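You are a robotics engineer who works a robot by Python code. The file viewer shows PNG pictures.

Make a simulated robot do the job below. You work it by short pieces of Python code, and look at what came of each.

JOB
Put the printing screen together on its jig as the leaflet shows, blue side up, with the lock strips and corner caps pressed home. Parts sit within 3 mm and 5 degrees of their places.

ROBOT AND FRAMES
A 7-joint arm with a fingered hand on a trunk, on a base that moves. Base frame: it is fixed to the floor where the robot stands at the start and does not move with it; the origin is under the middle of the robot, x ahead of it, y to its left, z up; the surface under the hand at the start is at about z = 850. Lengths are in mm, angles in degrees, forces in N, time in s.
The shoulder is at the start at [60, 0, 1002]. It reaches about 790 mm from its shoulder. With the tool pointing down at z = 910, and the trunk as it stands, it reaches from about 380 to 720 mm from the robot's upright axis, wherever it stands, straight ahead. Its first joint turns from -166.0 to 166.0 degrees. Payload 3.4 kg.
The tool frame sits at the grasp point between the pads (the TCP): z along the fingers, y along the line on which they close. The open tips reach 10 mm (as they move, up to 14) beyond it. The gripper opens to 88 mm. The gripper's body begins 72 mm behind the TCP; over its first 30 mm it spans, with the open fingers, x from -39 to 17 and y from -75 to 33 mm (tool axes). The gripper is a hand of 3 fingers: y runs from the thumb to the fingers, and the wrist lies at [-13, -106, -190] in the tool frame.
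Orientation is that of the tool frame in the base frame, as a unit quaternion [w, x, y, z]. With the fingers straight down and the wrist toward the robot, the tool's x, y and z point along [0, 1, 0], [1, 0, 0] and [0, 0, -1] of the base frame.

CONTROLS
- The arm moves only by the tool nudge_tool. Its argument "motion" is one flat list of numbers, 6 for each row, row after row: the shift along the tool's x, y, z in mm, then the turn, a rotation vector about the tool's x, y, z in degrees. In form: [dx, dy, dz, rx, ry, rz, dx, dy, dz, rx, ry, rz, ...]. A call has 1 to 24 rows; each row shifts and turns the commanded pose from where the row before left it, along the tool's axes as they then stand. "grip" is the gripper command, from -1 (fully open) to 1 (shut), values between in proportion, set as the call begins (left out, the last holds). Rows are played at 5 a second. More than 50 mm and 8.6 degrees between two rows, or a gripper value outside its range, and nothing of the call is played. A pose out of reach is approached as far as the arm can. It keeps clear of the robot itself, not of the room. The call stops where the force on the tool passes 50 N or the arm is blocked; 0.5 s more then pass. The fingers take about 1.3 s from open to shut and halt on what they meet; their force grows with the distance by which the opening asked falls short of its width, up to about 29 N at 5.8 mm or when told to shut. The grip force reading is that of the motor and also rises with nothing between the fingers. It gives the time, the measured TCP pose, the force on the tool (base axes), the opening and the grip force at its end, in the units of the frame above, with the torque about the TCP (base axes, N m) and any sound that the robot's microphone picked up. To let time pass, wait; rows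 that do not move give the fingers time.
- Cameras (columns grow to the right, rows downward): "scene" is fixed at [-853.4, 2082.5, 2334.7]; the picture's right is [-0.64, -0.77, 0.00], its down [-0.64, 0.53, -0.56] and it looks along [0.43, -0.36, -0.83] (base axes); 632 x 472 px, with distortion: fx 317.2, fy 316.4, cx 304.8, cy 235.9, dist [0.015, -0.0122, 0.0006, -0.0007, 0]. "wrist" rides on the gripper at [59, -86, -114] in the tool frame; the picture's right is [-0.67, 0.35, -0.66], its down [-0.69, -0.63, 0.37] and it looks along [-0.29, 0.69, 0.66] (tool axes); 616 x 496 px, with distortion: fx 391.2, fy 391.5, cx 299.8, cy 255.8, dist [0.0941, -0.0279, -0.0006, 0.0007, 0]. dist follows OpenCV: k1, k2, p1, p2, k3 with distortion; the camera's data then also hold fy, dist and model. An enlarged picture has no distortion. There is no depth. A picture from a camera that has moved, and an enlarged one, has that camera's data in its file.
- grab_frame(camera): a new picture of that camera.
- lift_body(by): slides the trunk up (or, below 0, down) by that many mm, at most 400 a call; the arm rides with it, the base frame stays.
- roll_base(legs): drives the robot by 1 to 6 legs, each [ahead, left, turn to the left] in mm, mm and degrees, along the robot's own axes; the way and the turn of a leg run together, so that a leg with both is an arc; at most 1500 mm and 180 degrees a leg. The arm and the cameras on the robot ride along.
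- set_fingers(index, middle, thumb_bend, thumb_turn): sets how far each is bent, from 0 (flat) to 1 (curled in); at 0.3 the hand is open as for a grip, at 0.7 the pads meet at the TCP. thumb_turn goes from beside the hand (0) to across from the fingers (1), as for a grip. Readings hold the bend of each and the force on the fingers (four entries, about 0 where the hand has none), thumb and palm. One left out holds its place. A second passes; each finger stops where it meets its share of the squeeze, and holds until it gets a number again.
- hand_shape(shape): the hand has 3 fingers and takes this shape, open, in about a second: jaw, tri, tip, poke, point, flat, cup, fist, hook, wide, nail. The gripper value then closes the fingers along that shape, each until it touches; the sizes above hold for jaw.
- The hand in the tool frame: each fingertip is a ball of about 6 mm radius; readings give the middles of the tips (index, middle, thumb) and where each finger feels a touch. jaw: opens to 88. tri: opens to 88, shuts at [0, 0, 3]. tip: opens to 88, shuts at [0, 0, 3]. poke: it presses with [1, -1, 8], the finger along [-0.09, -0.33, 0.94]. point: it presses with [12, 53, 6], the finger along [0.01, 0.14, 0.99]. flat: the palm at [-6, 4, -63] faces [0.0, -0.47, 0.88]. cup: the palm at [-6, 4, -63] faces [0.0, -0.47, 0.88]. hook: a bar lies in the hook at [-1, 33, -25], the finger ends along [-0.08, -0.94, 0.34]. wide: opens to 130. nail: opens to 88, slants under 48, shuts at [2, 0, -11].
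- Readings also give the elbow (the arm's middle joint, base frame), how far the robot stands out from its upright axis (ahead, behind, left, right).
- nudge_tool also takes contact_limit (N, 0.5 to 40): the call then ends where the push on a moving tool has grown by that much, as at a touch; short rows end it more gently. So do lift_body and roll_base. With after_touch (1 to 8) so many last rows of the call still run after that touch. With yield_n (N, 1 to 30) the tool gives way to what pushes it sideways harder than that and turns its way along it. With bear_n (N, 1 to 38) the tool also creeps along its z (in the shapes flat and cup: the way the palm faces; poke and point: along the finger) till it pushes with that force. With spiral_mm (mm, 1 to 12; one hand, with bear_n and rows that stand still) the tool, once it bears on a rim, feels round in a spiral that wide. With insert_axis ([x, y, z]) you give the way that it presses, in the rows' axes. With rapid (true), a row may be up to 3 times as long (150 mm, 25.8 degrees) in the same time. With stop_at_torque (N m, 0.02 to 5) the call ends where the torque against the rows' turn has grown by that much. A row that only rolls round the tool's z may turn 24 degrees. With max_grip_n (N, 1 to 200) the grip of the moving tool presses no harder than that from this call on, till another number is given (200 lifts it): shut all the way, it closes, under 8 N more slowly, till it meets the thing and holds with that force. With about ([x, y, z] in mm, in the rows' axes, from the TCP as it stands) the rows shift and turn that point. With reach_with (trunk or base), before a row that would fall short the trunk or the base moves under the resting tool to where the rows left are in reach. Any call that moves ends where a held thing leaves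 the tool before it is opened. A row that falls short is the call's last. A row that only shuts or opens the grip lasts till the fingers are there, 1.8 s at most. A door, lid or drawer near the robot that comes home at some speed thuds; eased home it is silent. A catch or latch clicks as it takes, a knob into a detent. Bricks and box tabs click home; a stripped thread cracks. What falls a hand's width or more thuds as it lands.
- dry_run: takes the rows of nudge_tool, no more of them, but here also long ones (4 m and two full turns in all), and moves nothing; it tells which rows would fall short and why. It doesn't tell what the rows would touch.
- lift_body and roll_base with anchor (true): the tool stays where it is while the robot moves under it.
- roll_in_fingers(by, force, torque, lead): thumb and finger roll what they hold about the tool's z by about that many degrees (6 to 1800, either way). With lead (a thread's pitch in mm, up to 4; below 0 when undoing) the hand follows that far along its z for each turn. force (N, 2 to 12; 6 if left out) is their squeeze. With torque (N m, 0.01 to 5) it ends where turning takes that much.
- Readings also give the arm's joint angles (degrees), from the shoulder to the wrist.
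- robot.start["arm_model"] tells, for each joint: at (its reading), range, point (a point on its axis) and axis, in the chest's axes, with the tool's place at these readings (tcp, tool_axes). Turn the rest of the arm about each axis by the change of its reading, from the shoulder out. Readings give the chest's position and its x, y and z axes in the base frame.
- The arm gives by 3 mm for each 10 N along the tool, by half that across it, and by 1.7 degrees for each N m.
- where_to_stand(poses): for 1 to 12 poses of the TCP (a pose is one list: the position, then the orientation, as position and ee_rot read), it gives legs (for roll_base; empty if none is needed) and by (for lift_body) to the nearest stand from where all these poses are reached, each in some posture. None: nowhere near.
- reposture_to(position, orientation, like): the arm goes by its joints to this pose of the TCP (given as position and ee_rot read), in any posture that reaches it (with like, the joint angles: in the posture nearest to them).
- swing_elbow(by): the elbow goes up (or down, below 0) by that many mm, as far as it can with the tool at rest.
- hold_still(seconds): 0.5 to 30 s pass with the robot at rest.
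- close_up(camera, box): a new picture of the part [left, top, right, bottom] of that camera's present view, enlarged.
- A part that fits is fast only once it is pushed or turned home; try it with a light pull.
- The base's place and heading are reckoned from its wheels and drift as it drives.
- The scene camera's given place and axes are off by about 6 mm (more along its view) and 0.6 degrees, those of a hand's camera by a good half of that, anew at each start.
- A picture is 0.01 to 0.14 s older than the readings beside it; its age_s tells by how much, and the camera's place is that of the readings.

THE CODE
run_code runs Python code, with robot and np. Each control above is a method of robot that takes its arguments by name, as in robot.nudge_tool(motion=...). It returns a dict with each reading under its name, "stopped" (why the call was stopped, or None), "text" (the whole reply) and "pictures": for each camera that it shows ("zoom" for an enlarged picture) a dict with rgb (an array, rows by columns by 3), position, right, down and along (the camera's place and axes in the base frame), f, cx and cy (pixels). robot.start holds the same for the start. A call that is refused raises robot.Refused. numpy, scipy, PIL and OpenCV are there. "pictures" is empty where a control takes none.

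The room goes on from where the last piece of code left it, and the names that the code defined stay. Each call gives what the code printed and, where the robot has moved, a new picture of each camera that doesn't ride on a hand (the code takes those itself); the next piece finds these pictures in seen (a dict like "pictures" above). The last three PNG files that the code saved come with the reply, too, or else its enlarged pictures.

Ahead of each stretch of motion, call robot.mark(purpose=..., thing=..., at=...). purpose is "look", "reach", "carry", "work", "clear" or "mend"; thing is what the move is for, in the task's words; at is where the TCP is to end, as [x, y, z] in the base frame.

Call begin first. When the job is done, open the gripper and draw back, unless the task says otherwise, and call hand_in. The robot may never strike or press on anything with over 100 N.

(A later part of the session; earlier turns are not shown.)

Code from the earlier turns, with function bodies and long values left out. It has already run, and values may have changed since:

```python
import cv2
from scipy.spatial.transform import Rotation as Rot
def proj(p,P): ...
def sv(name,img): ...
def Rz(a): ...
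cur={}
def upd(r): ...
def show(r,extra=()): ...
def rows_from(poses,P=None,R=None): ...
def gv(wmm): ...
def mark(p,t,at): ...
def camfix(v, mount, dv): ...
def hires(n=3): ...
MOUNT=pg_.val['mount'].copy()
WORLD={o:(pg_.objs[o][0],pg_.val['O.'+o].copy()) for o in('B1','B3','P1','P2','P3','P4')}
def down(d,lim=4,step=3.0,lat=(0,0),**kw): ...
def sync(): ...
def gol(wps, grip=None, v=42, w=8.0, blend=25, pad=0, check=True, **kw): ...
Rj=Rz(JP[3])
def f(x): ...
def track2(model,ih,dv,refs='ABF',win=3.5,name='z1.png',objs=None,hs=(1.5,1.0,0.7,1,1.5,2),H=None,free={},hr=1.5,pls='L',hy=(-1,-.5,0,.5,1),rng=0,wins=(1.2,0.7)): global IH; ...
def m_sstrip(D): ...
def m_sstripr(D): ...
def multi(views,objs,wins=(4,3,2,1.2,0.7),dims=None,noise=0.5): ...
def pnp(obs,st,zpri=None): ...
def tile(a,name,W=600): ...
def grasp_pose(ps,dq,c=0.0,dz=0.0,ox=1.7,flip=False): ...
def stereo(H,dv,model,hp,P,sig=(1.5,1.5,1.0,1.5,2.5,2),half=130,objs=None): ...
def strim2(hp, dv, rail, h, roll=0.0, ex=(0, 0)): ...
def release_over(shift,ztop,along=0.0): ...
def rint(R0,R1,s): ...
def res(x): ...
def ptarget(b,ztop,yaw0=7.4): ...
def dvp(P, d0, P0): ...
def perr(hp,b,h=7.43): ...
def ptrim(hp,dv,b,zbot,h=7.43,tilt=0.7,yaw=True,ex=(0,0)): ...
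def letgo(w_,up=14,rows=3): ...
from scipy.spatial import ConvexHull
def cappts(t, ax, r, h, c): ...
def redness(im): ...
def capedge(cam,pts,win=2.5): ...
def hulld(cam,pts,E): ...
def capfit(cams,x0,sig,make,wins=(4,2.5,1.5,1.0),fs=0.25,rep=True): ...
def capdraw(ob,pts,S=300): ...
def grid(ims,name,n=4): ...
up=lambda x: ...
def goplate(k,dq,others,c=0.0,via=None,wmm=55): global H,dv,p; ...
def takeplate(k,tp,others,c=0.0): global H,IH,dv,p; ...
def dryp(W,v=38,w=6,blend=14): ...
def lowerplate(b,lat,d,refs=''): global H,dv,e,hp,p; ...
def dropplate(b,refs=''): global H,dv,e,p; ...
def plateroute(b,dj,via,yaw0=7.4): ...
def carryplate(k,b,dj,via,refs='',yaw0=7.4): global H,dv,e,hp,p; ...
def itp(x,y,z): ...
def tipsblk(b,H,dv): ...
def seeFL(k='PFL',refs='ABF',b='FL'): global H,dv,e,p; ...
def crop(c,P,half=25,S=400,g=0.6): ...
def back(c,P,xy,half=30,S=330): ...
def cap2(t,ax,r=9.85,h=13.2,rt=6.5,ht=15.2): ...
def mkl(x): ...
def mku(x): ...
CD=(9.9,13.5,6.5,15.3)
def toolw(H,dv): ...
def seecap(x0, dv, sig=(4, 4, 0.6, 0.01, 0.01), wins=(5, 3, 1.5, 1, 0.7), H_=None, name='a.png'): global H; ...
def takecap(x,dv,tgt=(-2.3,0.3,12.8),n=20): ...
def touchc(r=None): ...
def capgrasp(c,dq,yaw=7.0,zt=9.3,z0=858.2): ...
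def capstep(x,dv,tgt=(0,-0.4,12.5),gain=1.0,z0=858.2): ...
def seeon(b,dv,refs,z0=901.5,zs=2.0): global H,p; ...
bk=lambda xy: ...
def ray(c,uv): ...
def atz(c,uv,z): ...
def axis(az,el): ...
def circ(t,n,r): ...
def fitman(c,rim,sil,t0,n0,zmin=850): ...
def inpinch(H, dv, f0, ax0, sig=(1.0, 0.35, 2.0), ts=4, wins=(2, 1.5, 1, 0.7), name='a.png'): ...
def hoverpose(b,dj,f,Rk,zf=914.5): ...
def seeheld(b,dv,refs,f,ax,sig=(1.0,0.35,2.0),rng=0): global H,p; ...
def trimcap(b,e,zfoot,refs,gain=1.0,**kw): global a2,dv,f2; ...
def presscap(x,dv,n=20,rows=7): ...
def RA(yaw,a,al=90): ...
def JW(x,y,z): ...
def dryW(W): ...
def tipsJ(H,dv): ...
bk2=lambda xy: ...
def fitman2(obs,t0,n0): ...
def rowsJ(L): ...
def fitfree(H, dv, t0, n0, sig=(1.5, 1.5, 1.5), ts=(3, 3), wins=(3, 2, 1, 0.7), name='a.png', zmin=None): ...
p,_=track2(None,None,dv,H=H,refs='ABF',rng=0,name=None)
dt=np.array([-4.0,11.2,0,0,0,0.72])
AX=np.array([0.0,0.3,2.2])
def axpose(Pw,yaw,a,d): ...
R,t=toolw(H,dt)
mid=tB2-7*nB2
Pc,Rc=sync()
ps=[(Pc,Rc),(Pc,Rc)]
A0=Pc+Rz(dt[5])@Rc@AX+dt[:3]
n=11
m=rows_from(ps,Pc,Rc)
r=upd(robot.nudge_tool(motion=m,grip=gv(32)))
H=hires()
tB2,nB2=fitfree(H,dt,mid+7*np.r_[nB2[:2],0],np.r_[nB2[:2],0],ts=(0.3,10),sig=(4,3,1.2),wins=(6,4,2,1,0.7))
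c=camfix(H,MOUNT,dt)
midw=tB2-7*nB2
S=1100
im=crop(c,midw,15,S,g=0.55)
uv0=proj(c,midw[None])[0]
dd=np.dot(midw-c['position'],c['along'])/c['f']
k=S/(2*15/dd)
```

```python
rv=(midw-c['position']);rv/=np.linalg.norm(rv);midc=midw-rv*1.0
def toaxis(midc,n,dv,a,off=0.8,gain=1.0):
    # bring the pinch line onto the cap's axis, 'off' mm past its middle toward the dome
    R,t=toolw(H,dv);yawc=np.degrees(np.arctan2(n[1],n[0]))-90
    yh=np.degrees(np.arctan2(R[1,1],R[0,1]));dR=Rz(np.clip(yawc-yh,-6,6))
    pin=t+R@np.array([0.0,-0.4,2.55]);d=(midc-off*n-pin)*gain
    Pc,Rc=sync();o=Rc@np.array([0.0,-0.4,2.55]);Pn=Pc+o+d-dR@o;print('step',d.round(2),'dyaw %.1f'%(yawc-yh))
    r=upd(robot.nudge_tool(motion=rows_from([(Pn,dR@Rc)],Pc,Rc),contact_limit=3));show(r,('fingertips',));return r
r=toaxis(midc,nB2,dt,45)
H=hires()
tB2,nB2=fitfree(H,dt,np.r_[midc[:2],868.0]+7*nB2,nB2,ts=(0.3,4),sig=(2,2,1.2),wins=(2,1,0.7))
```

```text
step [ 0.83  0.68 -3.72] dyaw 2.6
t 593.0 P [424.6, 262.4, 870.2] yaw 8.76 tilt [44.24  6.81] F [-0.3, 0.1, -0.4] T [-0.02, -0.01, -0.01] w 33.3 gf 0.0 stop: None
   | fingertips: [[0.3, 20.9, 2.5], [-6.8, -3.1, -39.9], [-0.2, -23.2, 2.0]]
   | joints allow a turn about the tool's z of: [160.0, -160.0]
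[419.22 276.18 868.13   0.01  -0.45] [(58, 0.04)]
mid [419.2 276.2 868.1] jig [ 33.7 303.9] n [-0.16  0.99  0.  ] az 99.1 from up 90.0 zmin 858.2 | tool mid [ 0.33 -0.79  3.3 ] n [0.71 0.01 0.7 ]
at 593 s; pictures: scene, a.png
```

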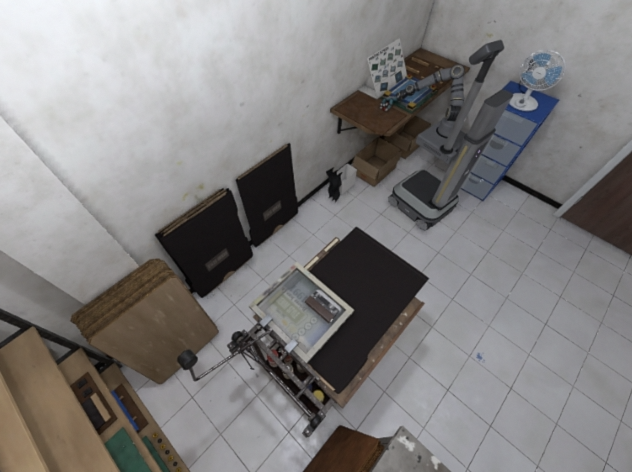

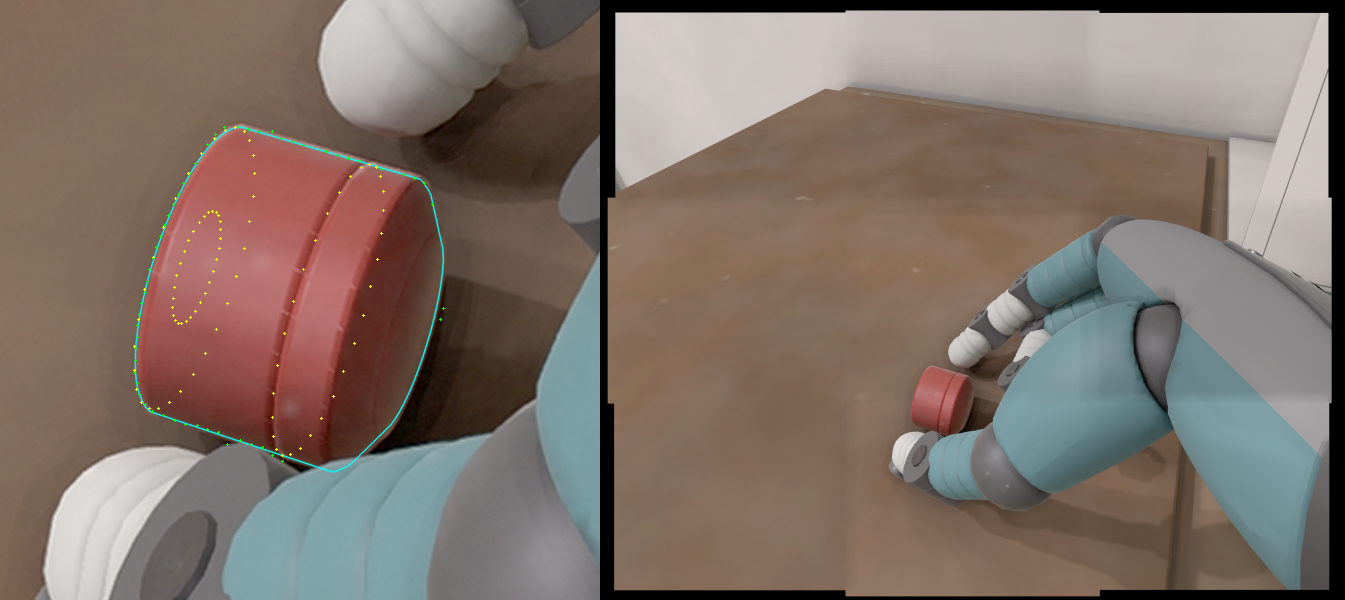

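```python
r=upd(robot.nudge_tool(motion=[0.0]*6,grip=1.0,max_grip_n=6));show(r,('finger forces','fingertips'))
H=hires();HG6=H
aK=-np.array([0.71,0.0,0.70]);fK,aK=inpinch(H,dt,np.array([0.0,-0.5,2.2])-7.5*aK,aK,sig=(1.2,0.4,1.2),ts=5)
```

```text
t 594.8 P [424.5, 262.6, 870.0] yaw 8.76 tilt [44.24  6.81] F [0.6, 0.6, 0.4] T [-0.02, 0.04, -0.01] w 17.9 gf 5.8 stop: None
   | mean force: [0.12, -0.07, 0.08]
   | finger forces: [4.6, 0.0, 0.0, 0.0, 4.7, 0.0]
   | fingertips: [[1.4, 11.7, 3.3], [-6.4, -2.9, -45.2], [0.5, -15.0, 1.6]]
   | touch: [[-0.1, 8.0, 2.5], -, [1.4, -11.6, 1.8]]
   | joints allow a turn about the tool's z of: [160.0, -160.0]
[ 0.44 -0.47  1.32 -3.    0.15] [(44, 0.06)]
mid in tool [ 0.44 -0.47  1.32] foot [ 5.5  -0.45  6.86] axis [-0.67 -0.   -0.74] world axis [ 0.16 -0.99  0.05]
at 595 s; pictures: scene, a.png
```

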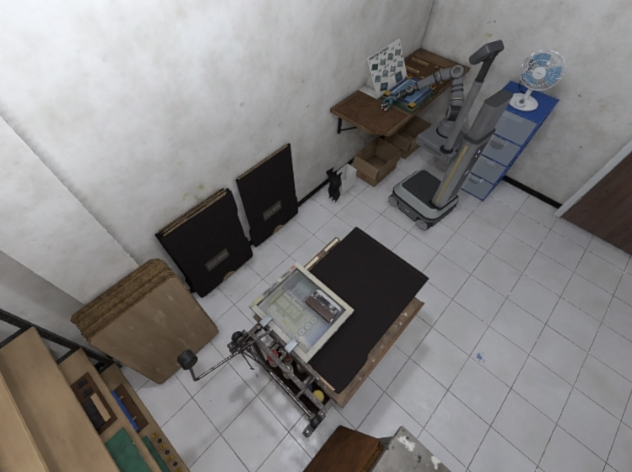

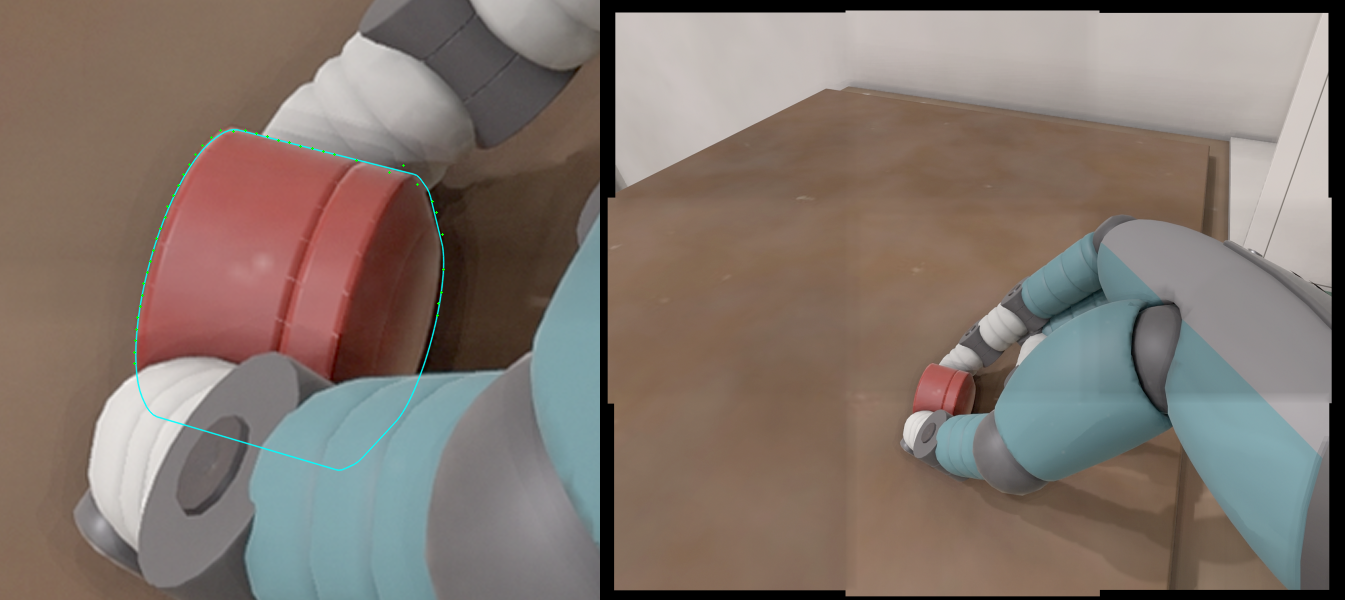

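```python
dfl=np.array([-1.8,12.1,0,0,0,0.68])
def uprightR(ax,yaw=7.4):
    # tool orientation that makes the held axis vertical with the pinch line at this yaw
    a=-np.degrees(np.arctan2(-ax[0],-ax[2]));R0=RA(yaw,a);w=R0@ax
    k=np.cross(w,[0,0,1]);return Rot.from_rotvec(k*0.7).as_matrix()@R0,a
Ru,a_=uprightR(aK);print(a_)
Rk=Rz(-dfl[5])@Ru;Pn=hoverpose('FL',dfl,fK,Rk,zf=917);print(Pn)
mark('carry','corner cap',Pn)
Pc,Rc=sync()
W1=[(Pc+[0,0,8],Rc),(Pc+[6,-3,24],RA(8,25))]
W2=[(np.array([455,225,922.]),RA(7.5,-12)),(Pn+[-8,25,12],Rk),(Pn,Rk)]
print(dryp(W1+W2,v=25,w=7,blend=8))
r=gol(W1,v=14,w=7,blend=6);print(r['fingertips'],r['finger forces'])
H=hires();f2,a2=inpinch(H,dt,fK,aK,sig=(1.2,0.4,1.2),ts=5)
```

```text
-42.40621096813186
[516.82 121.32 925.77]
('every row is in reach', 16)
t 596.4 P [428.9, 260.2, 893.2] yaw 7.77 tilt [24.74  3.56] F [0.2, 0.1, 0.6] T [0.01, 0.0, 0.02] w 18.0 gf 6.4 stop: None
   | touch: [[-1.1, 8.1, 3.2], -, [0.9, -10.1, 2.6]]
   | joints allow a turn about the tool's z of: [130.0, -150.0]
   aim [429.08 260.09 893.23] rows 5 joints [20.9, 19.1, 44.3, 111.5, 7.2, 13.5, 9.5]
[[1.4, 11.7, 3.3], [-7.1, -2.1, -49.0], [0.5, -15.0, 1.6]] [4.6, 0.0, 0.1, 0.0, 4.6, 0.0]
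[ 0.41 -0.5   1.54  1.3  -0.77] [(40, 0.04)]
mid in tool [ 0.41 -0.5   1.54] foot [ 5.59 -0.58  6.96] axis [-0.69  0.01 -0.72] world axis [ 0.15 -0.92  0.36]
at 596 s; pictures: scene, a.png
```

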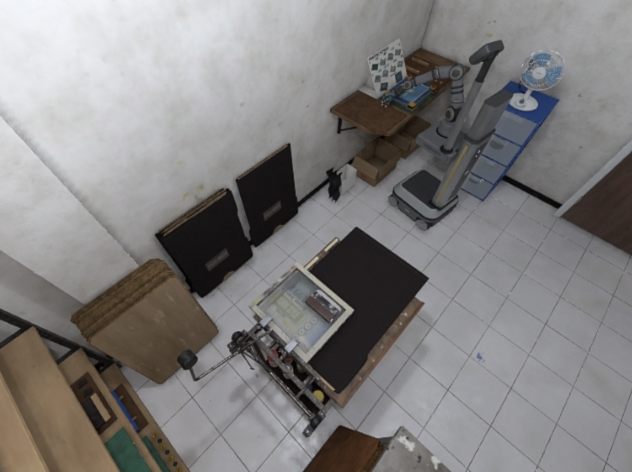

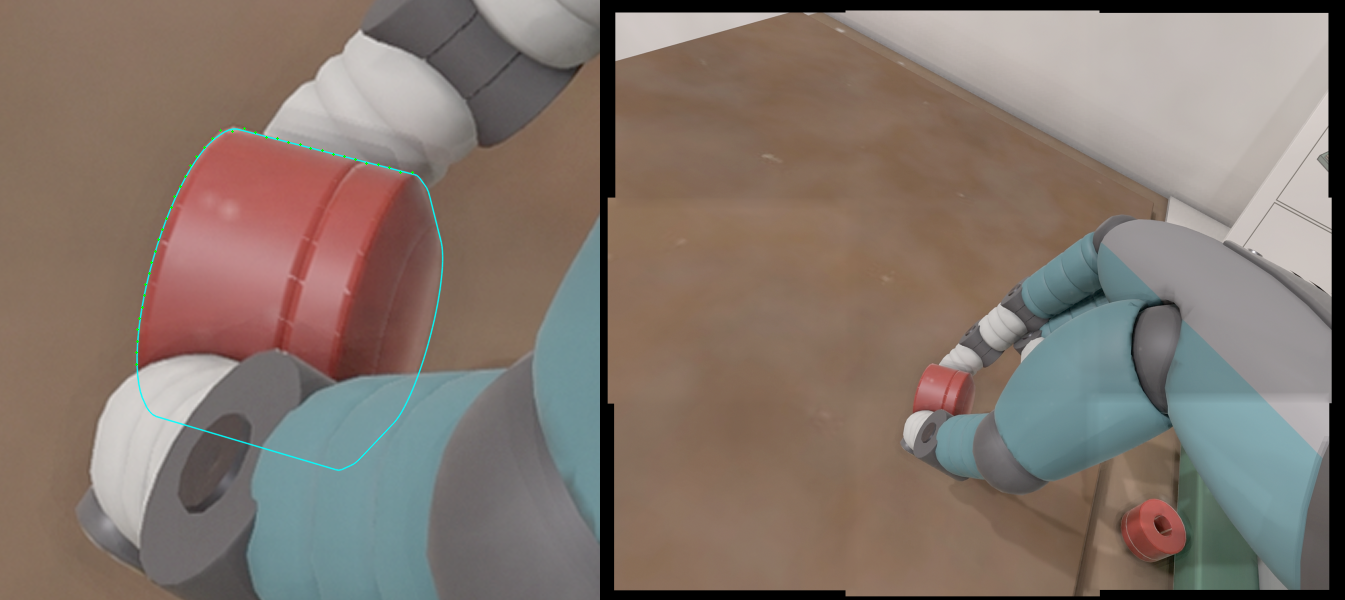

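```python
HG7=H;fK,aK=f2,a2
Ru,a_=uprightR(aK);print(a_)
Rk=Rz(-dfl[5])@Ru;Pn=hoverpose('FL',dfl,fK,Rk,zf=917)
W2=[(np.array([462,215,924.]),RA(7.5,-14)),(Pn+[-8,22,10],Rk),(Pn,Rk)]
r=gol(W2,v=22,w=7,blend=8);print(r['fingertips'],r['finger forces'])
dv,f2,a2,e=seeheld('FL',dfl,'ABF',fK,aK,sig=(1.0,0.4,1.0),rng=3)
```

```text
-43.70379408009478
t 599.5 P [517.2, 121.3, 926.4] yaw 6.73 tilt [-43.61  -5.56] F [0.0, -0.1, 0.0] T [0.03, 0.01, -0.02] w 18.0 gf 5.7 stop: None
   | touch: [[-0.1, 8.3, 3.3], -, [1.4, -10.0, 2.6]]
   | joints allow a turn about the tool's z of: [90.0, -80.0]
   aim [516.84 121.52 925.9 ] rows 13 joints [-23.7, 29.5, 2.3, 87.3, -66.7, 51.7, 41.1]
[[1.4, 11.7, 3.3], [-7.1, -2.1, -49.0], [0.5, -15.0, 1.6]] [4.5, 0.1, 0.1, 0.1, 4.6, 0.0]
coarse [0. 0. 0.]
A-v/L:22,0.01 B-v/L:14,0.02 F-v/L:33,0.02
V.v [-2.67 12.87  0.17  0.05 -0.    0.67] +- [0.1  0.09 0.08 0.03 0.04 0.05]
v/J:80,0.03 v/FL:41,0.07 v/RL:48,0.12 v/M:26,0.15 v/QF:70,0.15 v/QL:28,0.24 v/PFR:2,0.20 v/PFL:152,0.08
[ 0.02 -0.58  1.85 -0.5   0.68] [(14, 0.05)]
mid in tool [ 0.02 -0.58  1.85] foot [ 5.16 -0.57  7.31] axis [-0.69 -0.   -0.73] world axis [-0.01  0.01  1.  ]
foot off pin (jig) [ -0.38   0.09 917.71]
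at 600 s; pictures: scene, z1.png, a.png
```

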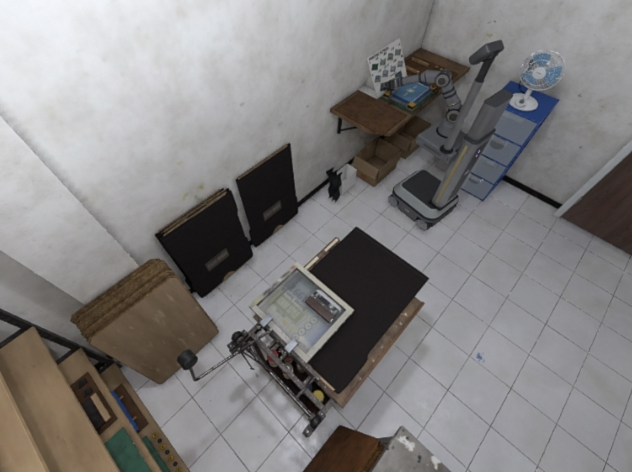

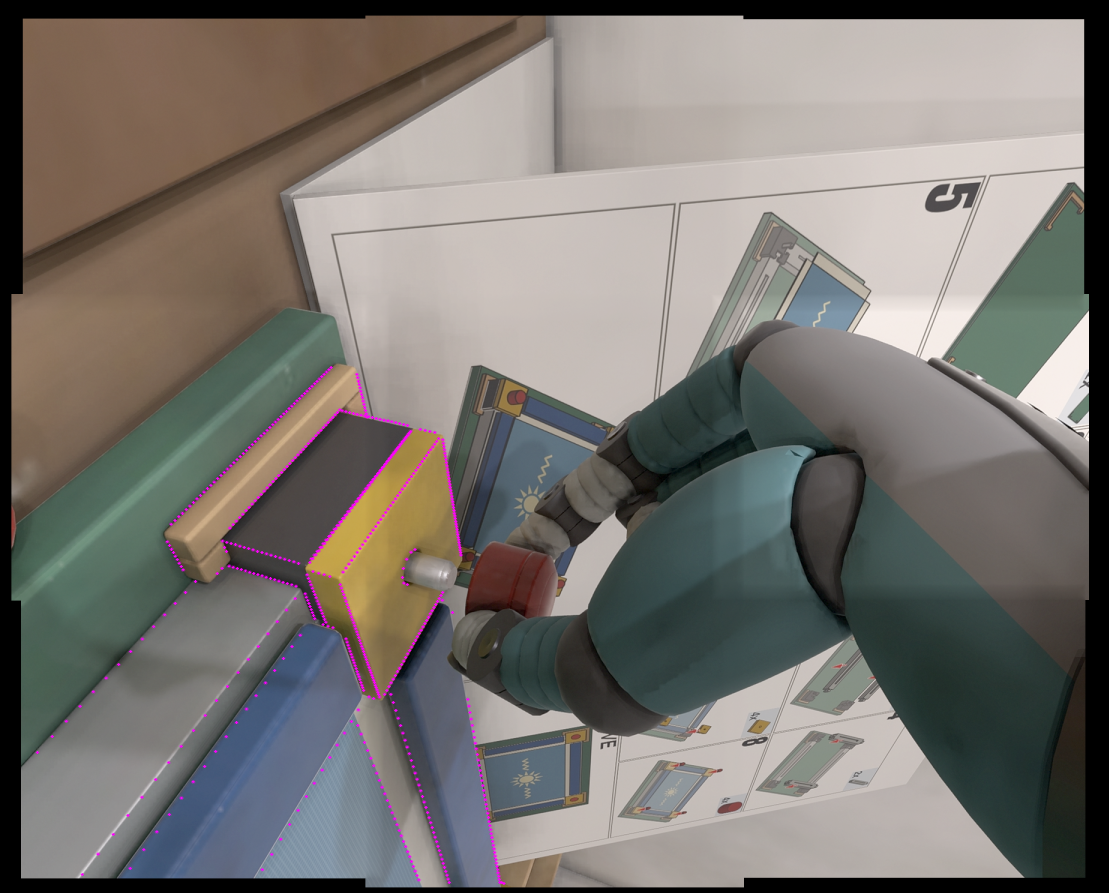

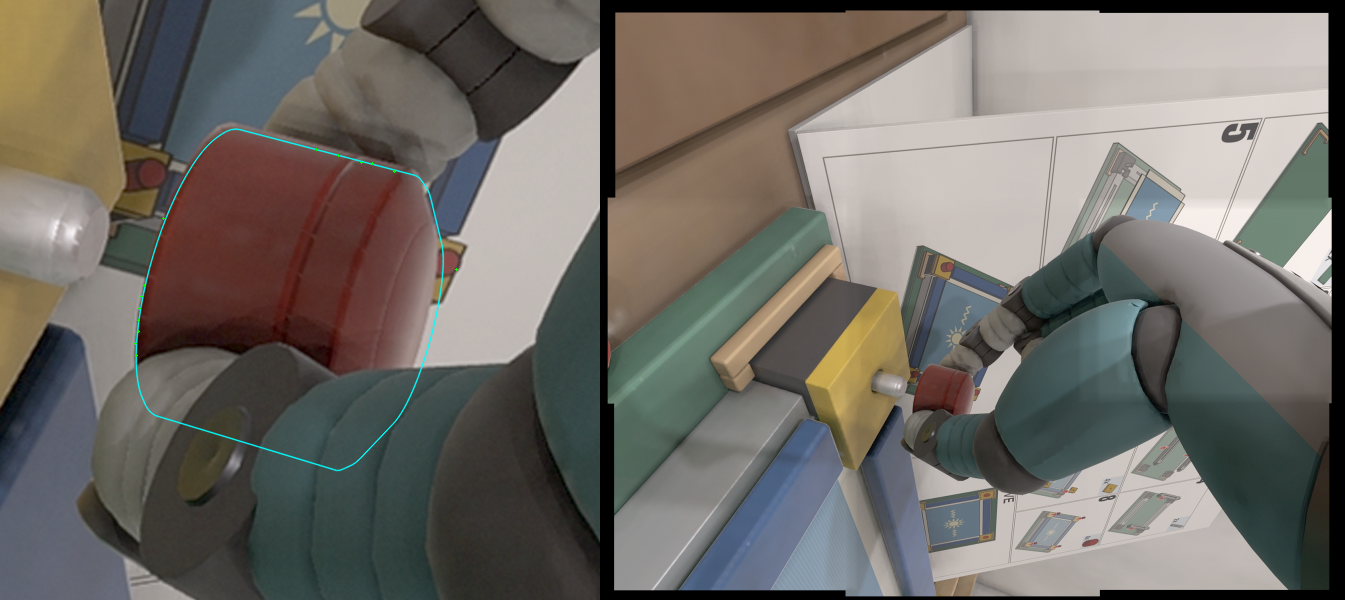

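```python
def seefix(b,dv,refs,f,ax):
    # the held cap's pose is taken as known; draws it for a check
    global H,p
    H=hires();p,_=track2(None,None,np.array(dv,float),H=H,refs=refs,rng=0);dv=p.val['V.v'].copy()
    R,t=toolw(H,dv);c=camfix(H,MOUNT,dv);foot=t+R@f;w=R@ax
    e=Rj.T@(foot-np.r_[WORLD[b][1][:2],0]);print('foot off pin (jig)',e.round(2),'axis',w.round(3))
    S=900;ctr=foot+w*3;im=crop(c,ctr,22,S);uv0=proj(c,ctr[None])[0];dd=np.dot(ctr-c['position'],c['along'])/c['f'];k=S/(2*22/dd)
    pin=np.vstack([circ(np.r_[WORLD[b][1][:2],z],np.array([0,0,1.]),r_) for z,r_ in ((899.85,3.45),(908.7,3.45),(909.7,2.5))])
    for P,col in ((cap2(foot,w,*CD),(0,255,255)),(pin,(255,0,255))):
        uv=(proj(c,P)-uv0)*k+S/2;cv2.polylines(im,[(uv[ConvexHull(uv).vertices]*16).astype(np.int32)],True,col,1,cv2.LINE_AA,4)
    for q in (proj(c,circ(foot+w*9.4,w,9.9))-uv0)[::2]*k+S/2:cv2.circle(im,(int(q[0]),int(q[1])),1,(255,255,0),-1)
    sv('a.png',im);return dv,e
r=upd(robot.nudge_tool(motion=rowsJ([(0.3,-0.5,-5.5)])));show(r)
dv,e=seefix('FL',dv,'ABF',fK,aK)
```

```text
t 600.2 P [516.6, 120.5, 920.6] yaw 6.68 tilt [-43.5   -5.62] F [0.1, 0.2, 0.5] T [-0.02, -0.01, 0.01] w 18.0 gf 6.5 stop: None
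   | touch: [[-0.2, 7.5, 2.7], -, [0.9, -9.5, 1.0]]
   | joints allow a turn about the tool's z of: [90.0, -80.0]
A-v/L:19,0.01 B-v/L:10,0.02 F-v/L:28,0.01
V.v [-2.05 12.93  0.51 -0.01  0.01  0.66] +- [0.1  0.09 0.08 0.03 0.04 0.05]
v/J:80,0.04 v/FL:41,0.07 v/RL:45,0.11 v/M:25,0.09 v/QF:68,0.12 v/QL:25,0.32 v/PFL:153,0.09
foot off pin (jig) [ -0.5    0.02 912.25] axis [0. 0. 1.]
at 600 s; pictures: scene, z1.png, a.png
```

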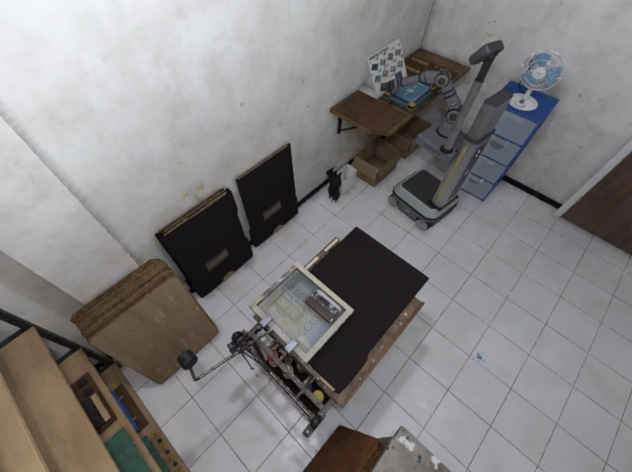

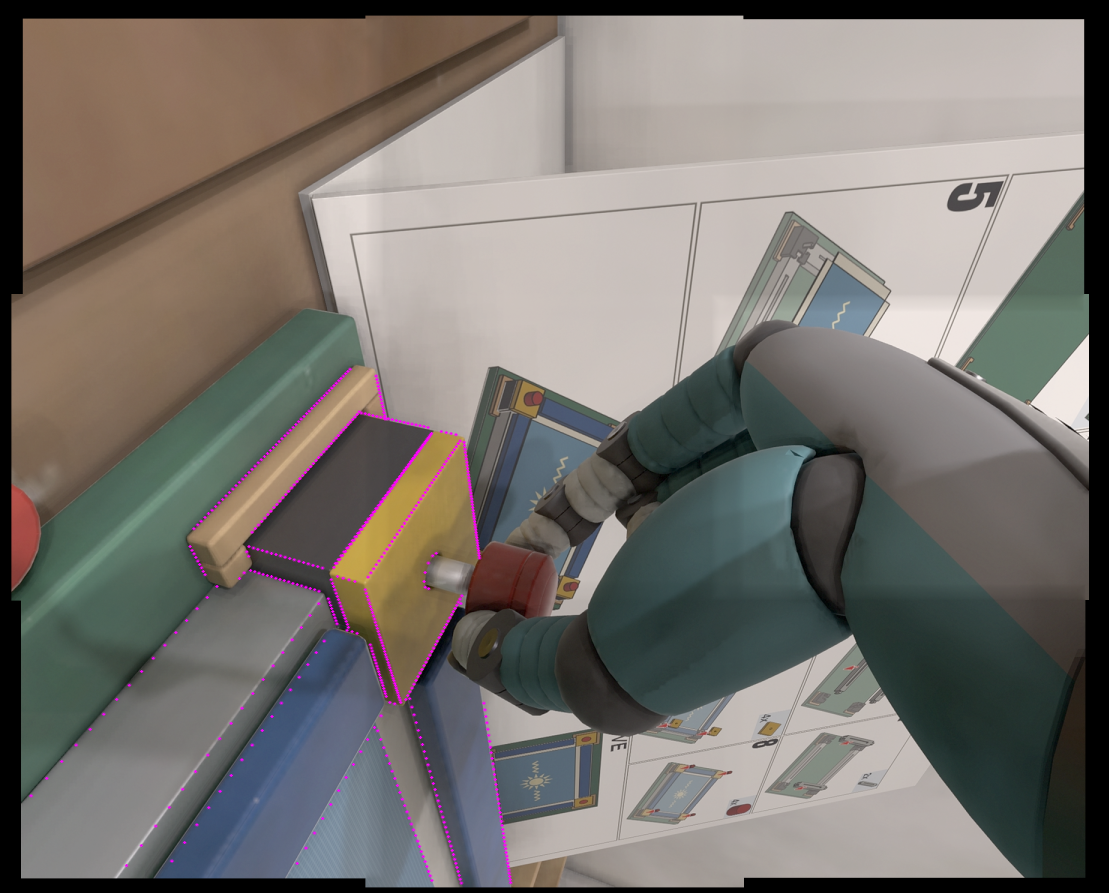

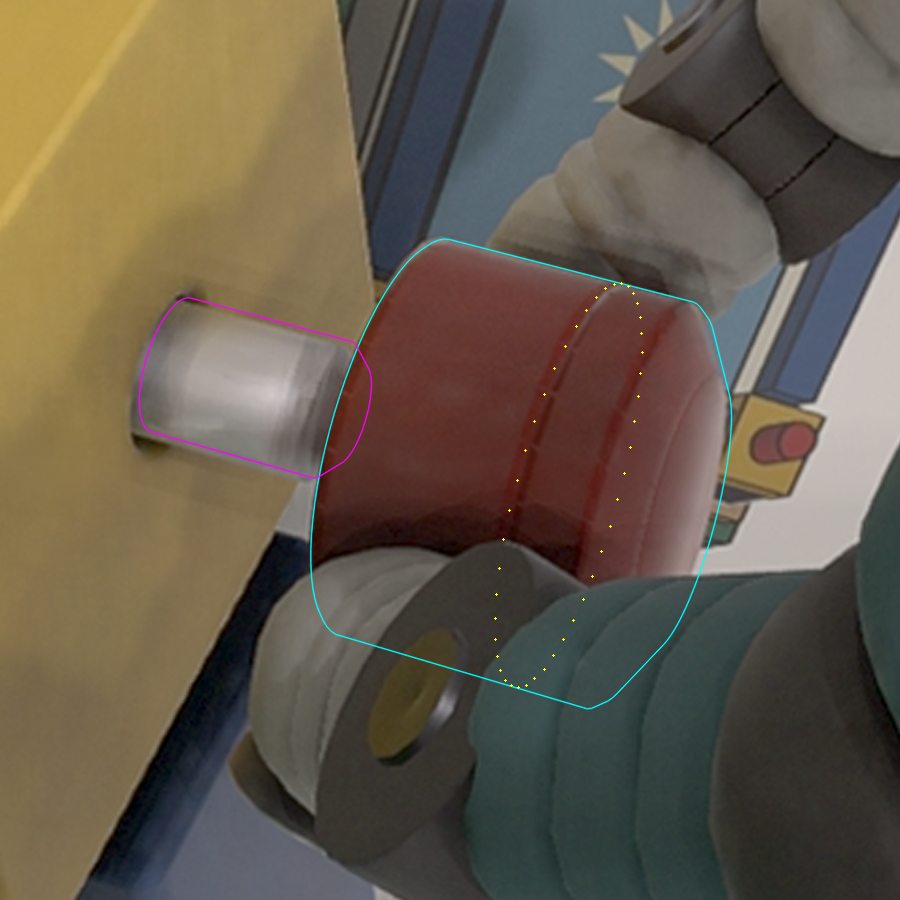

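```python
r=upd(robot.nudge_tool(motion=rowsJ([(0.4,0,-1.2)]+[(0,0,-1.8)]*4),contact_limit=2.5));show(r,('finger forces',))
dv,e=seefix('FL',dv,'ABF',fK,aK)
```

```text
t 601.6 P [517.3, 121.2, 912.2] yaw 6.72 tilt [-43.42  -5.71] F [-0.2, -0.2, 0.1] T [-0.02, -0.01, 0.02] w 17.3 gf 5.6 stop: None
   | finger forces: [4.9, 0.1, 0.0, 0.1, 5.0, 0.0]
   | touch: [[-0.4, 7.7, 2.6], -, [0.6, -11.3, 1.9]]
   | joints allow a turn about the tool's z of: [90.0, -90.0]
A-v/L:14,0.01 B-v/L:5,0.02 F-v/L:17,0.01
V.v [-2.21 12.84  0.32 -0.05 -0.01  0.63] +- [0.11 0.09 0.07 0.04 0.04 0.05]
v/J:79,0.02 v/FL:41,0.12 v/RL:49,0.18 v/M:22,0.13 v/QF:65,0.09 v/QL:28,0.22 v/PFL:126,0.05
foot off pin (jig) [  0.2    0.4  903.89] axis [-0.  0.  1.]
at 602 s; pictures: scene, z1.png, a.png
```

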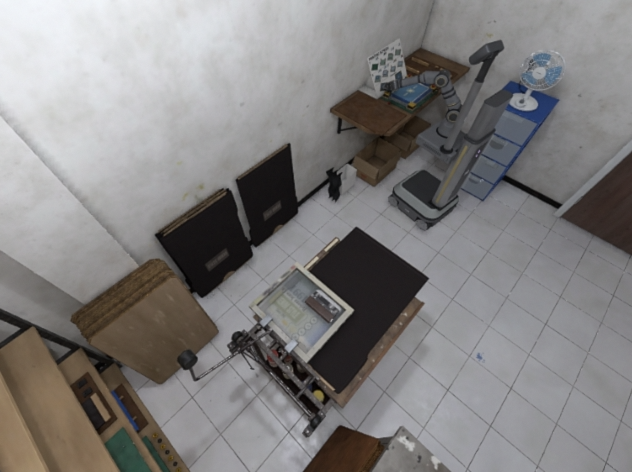

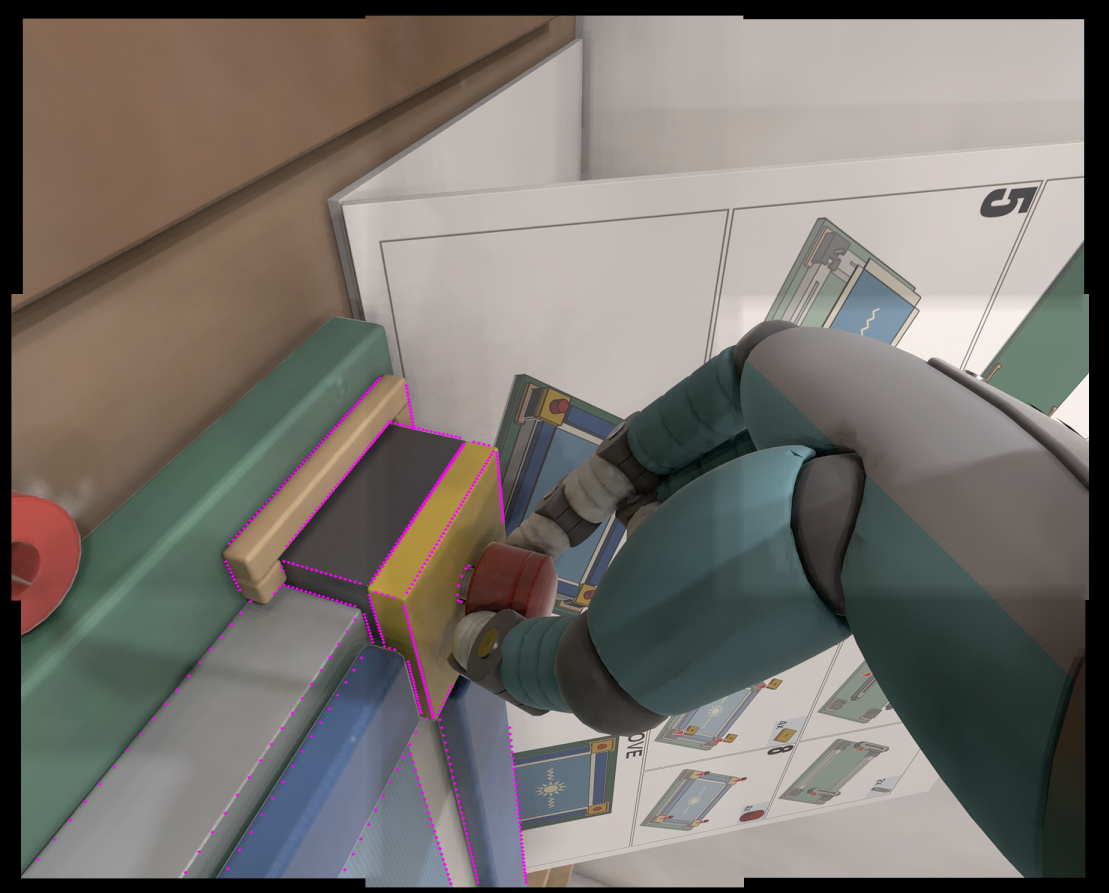

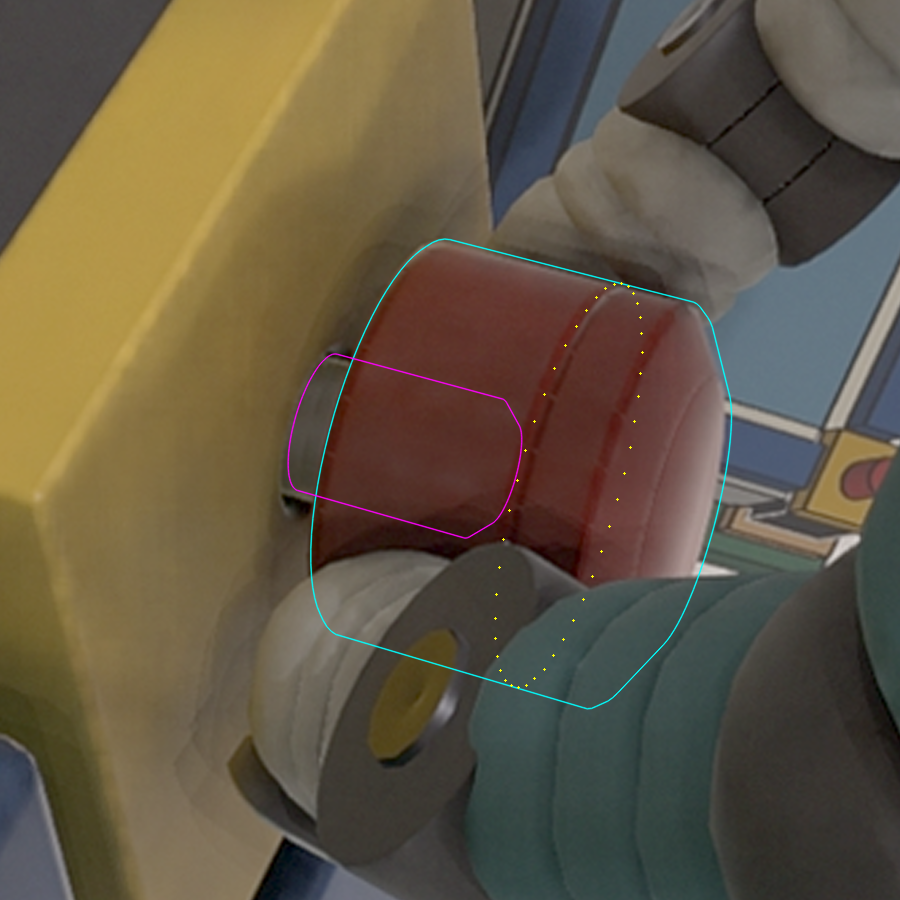

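```python
def releaseroll(b,dv,a0):
    Pc,Rc=sync();Pe=np.r_[WORLD[b][1][:2],931.0]+Rj@[1.5,0,0]-dv[:3]
    ps=[(Pc,Rc),(Pc,Rc)];n=6
    for i in range(1,n+1):
        s=i/n;sz=min(1,s*1.35);P=Pc+(Pe-Pc)*np.array([s,s,sz]);ps.append((P,RA(6.7,a0*(1-s))))
    mark('work','corner cap',Pe-[0,0,5])
    r=upd(robot.nudge_tool(motion=rows_from(ps,Pc,Rc),grip=gv(27)));show(r,('fingertips',));return r
r=releaseroll('FL',dv,a_)
dv,x,e=seeon('FL',dfl,'ABF')
```

```text
t 604.7 P [519.0, 120.0, 929.1] yaw 6.81 tilt [-0.17  0.15] F [0.6, 0.2, 0.3] T [-0.01, -0.03, 0.04] w 28.7 gf 0.0 stop: None
   | fingertips: [[-0.4, 19.2, 2.6], [-8.2, -4.1, -39.9], [-0.4, -20.1, 1.4]]
   | joints allow a turn about the tool's z of: [90.0, -80.0]
A-v/L:63,0.03 B-v/L:2,0.01 F-v/L:18,0.02
V.v [-2.14 12.18  0.74  0.01 -0.02  0.7 ] +- [0.09 0.08 0.14 0.05 0.08 0.06]
O.PFL [513.8  132.96 899.84   7.93   0.    -0.  ] +- [0.13 0.09 0.18 0.22 0.19 0.18]
v/J:70,0.17 v/FL:76,0.16 v/RL:34,0.15 v/M:22,0.23 v/QF:31,0.26 v/QL:15,0.10 v/PFL:148,0.02
bottom centre off pin (jig) [-0.8   0.27] bottom z 892.4 yaw 0.33 tilt [ 0. -0.]
[514.65 132.43 901.77   0.15   0.95] [(39, 0.04)]
cap foot in tool [ 0.61 -2.27 28.54] tips rel foot [[21.5, -1.0, 25.9], [-1.7, -8.8, 68.4], [-17.8, -1.0, 27.2]]
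foot off pin (jig) [ -0.03  -0.36 901.77] tilt [0.2 1. ]
at 605 s; pictures: scene, z1.png, a.png
```

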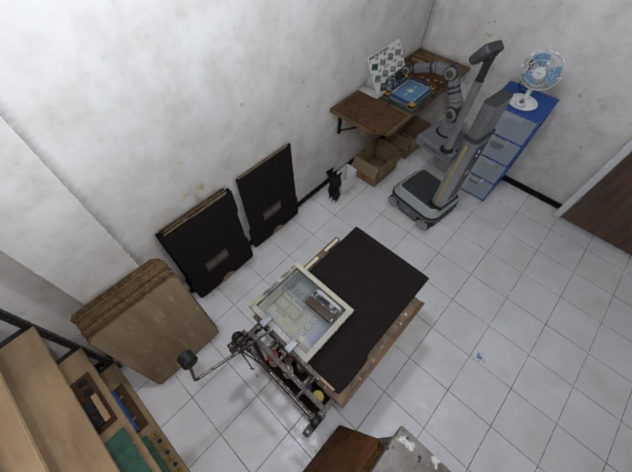

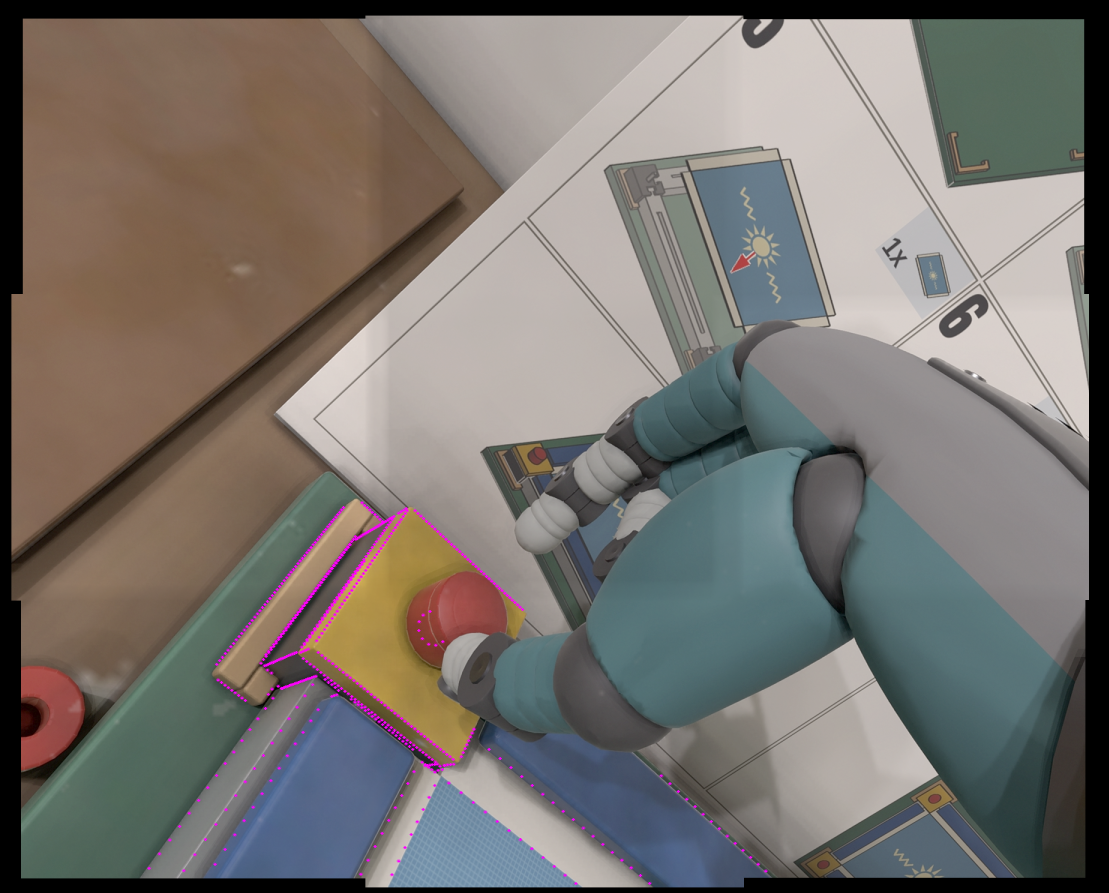

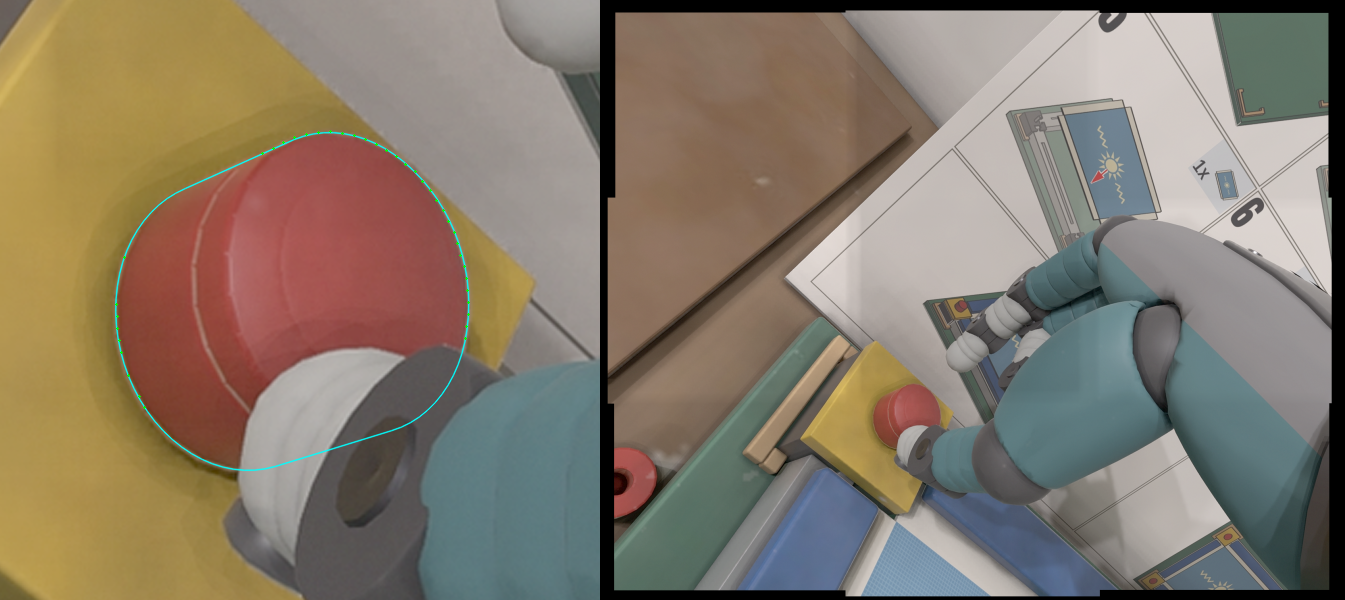

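```python
HG8=H;dvG8=dv.copy()
r=upd(robot.nudge_tool(motion=[0.6,0.0,0,0,0,0]+[0.0]*6,grip=1.0,max_grip_n=10));show(r,('fingertips',))
r=upd(robot.nudge_tool(motion=[0.0]*6*7,bear_n=20));show(r,('fingertips','finger forces'))
Pc,Rc=sync();P0_=cur['P'].copy()
mark('clear','corner cap',P0_+[0,0,10])
r=upd(robot.nudge_tool(motion=rows_from([(P0_+[0,0,3],Rc),(P0_+[-3,3,10],Rc)],Pc,Rc)));show(r)
dv,x,e=seeon('FL',dv,'ABF',z0=900.5);HG9=H;dvG9=dv.copy()
```

```text
t 607.0 P [518.6, 119.7, 929.6] yaw 6.65 tilt [-0.01  0.16] F [0.2, 0.0, -0.8] T [0.0, -0.01, 0.02] w 0.1 gf 10.1 stop: None
   | fingertips: [[1.2, 2.4, 3.5], [-7.8, -3.1, -43.3], [-0.7, -4.5, 2.1]]
   | joints allow a turn about the tool's z of: [90.0, -80.0]
t 608.6 P [517.9, 121.2, 926.7] yaw 6.65 tilt [ 0.02 -0.32] F [-3.0, 0.1, 19.6] T [0.01, 0.18, 0.0] w 0.1 gf 9.6 stop: None
   | mean force: [-2.27, 1.02, 13.41]
   | finger forces: [0.0, 0.0, 0.0, 0.0, 30.4, 0.0]
   | fingertips: [[1.2, 2.4, 3.5], [-8.0, -2.6, -48.8], [-2.2, -4.9, 1.3]]
   | touch: [-, -, [0.0, -4.8, 7.3]]
   | joints allow a turn about the tool's z of: [100.0, -80.0]
   | heard: snap
t 609.6 P [516.1, 123.6, 937.4] yaw 6.65 tilt [ 0.01 -0.16] F [0.8, -0.2, -0.1] T [0.0, 0.0, 0.03] w 0.1 gf 9.9 stop: None
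   | joints allow a turn about the tool's z of: [90.0, -80.0]
A-v/L:62,0.03 B-v/L:1,0.00 F-v/L:14,0.02
V.v [-2.46 12.37 -0.32  0.02  0.09  0.73] +- [0.09 0.08 0.14 0.05 0.07 0.05]
O.PFL [513.78 132.98 899.88   7.9   -0.03  -0.01] +- [0.13 0.09 0.18 0.23 0.19 0.18]
v/J:75,0.16 v/FL:73,0.21 v/RL:38,0.20 v/M:22,0.16 v/QF:44,0.23 v/QL:16,0.08 v/PFL:150,0.02
bottom centre off pin (jig) [-0.82  0.29] bottom z 892.4 yaw 0.30 tilt [-0. -0.]
[514.55 132.69 900.59   0.81  -0.73] [(33, 0.05)]
cap foot in tool [-3.32  0.7  36.4 ] tips rel foot [[1.7, 4.5, 32.9], [-3.3, -4.7, 85.2], [-5.6, 1.1, 35.1]]
foot off pin (jig) [ -0.09  -0.1  900.59] tilt [ 0.8 -0.7]
at 610 s; pictures: scene, z1.png, a.png
```

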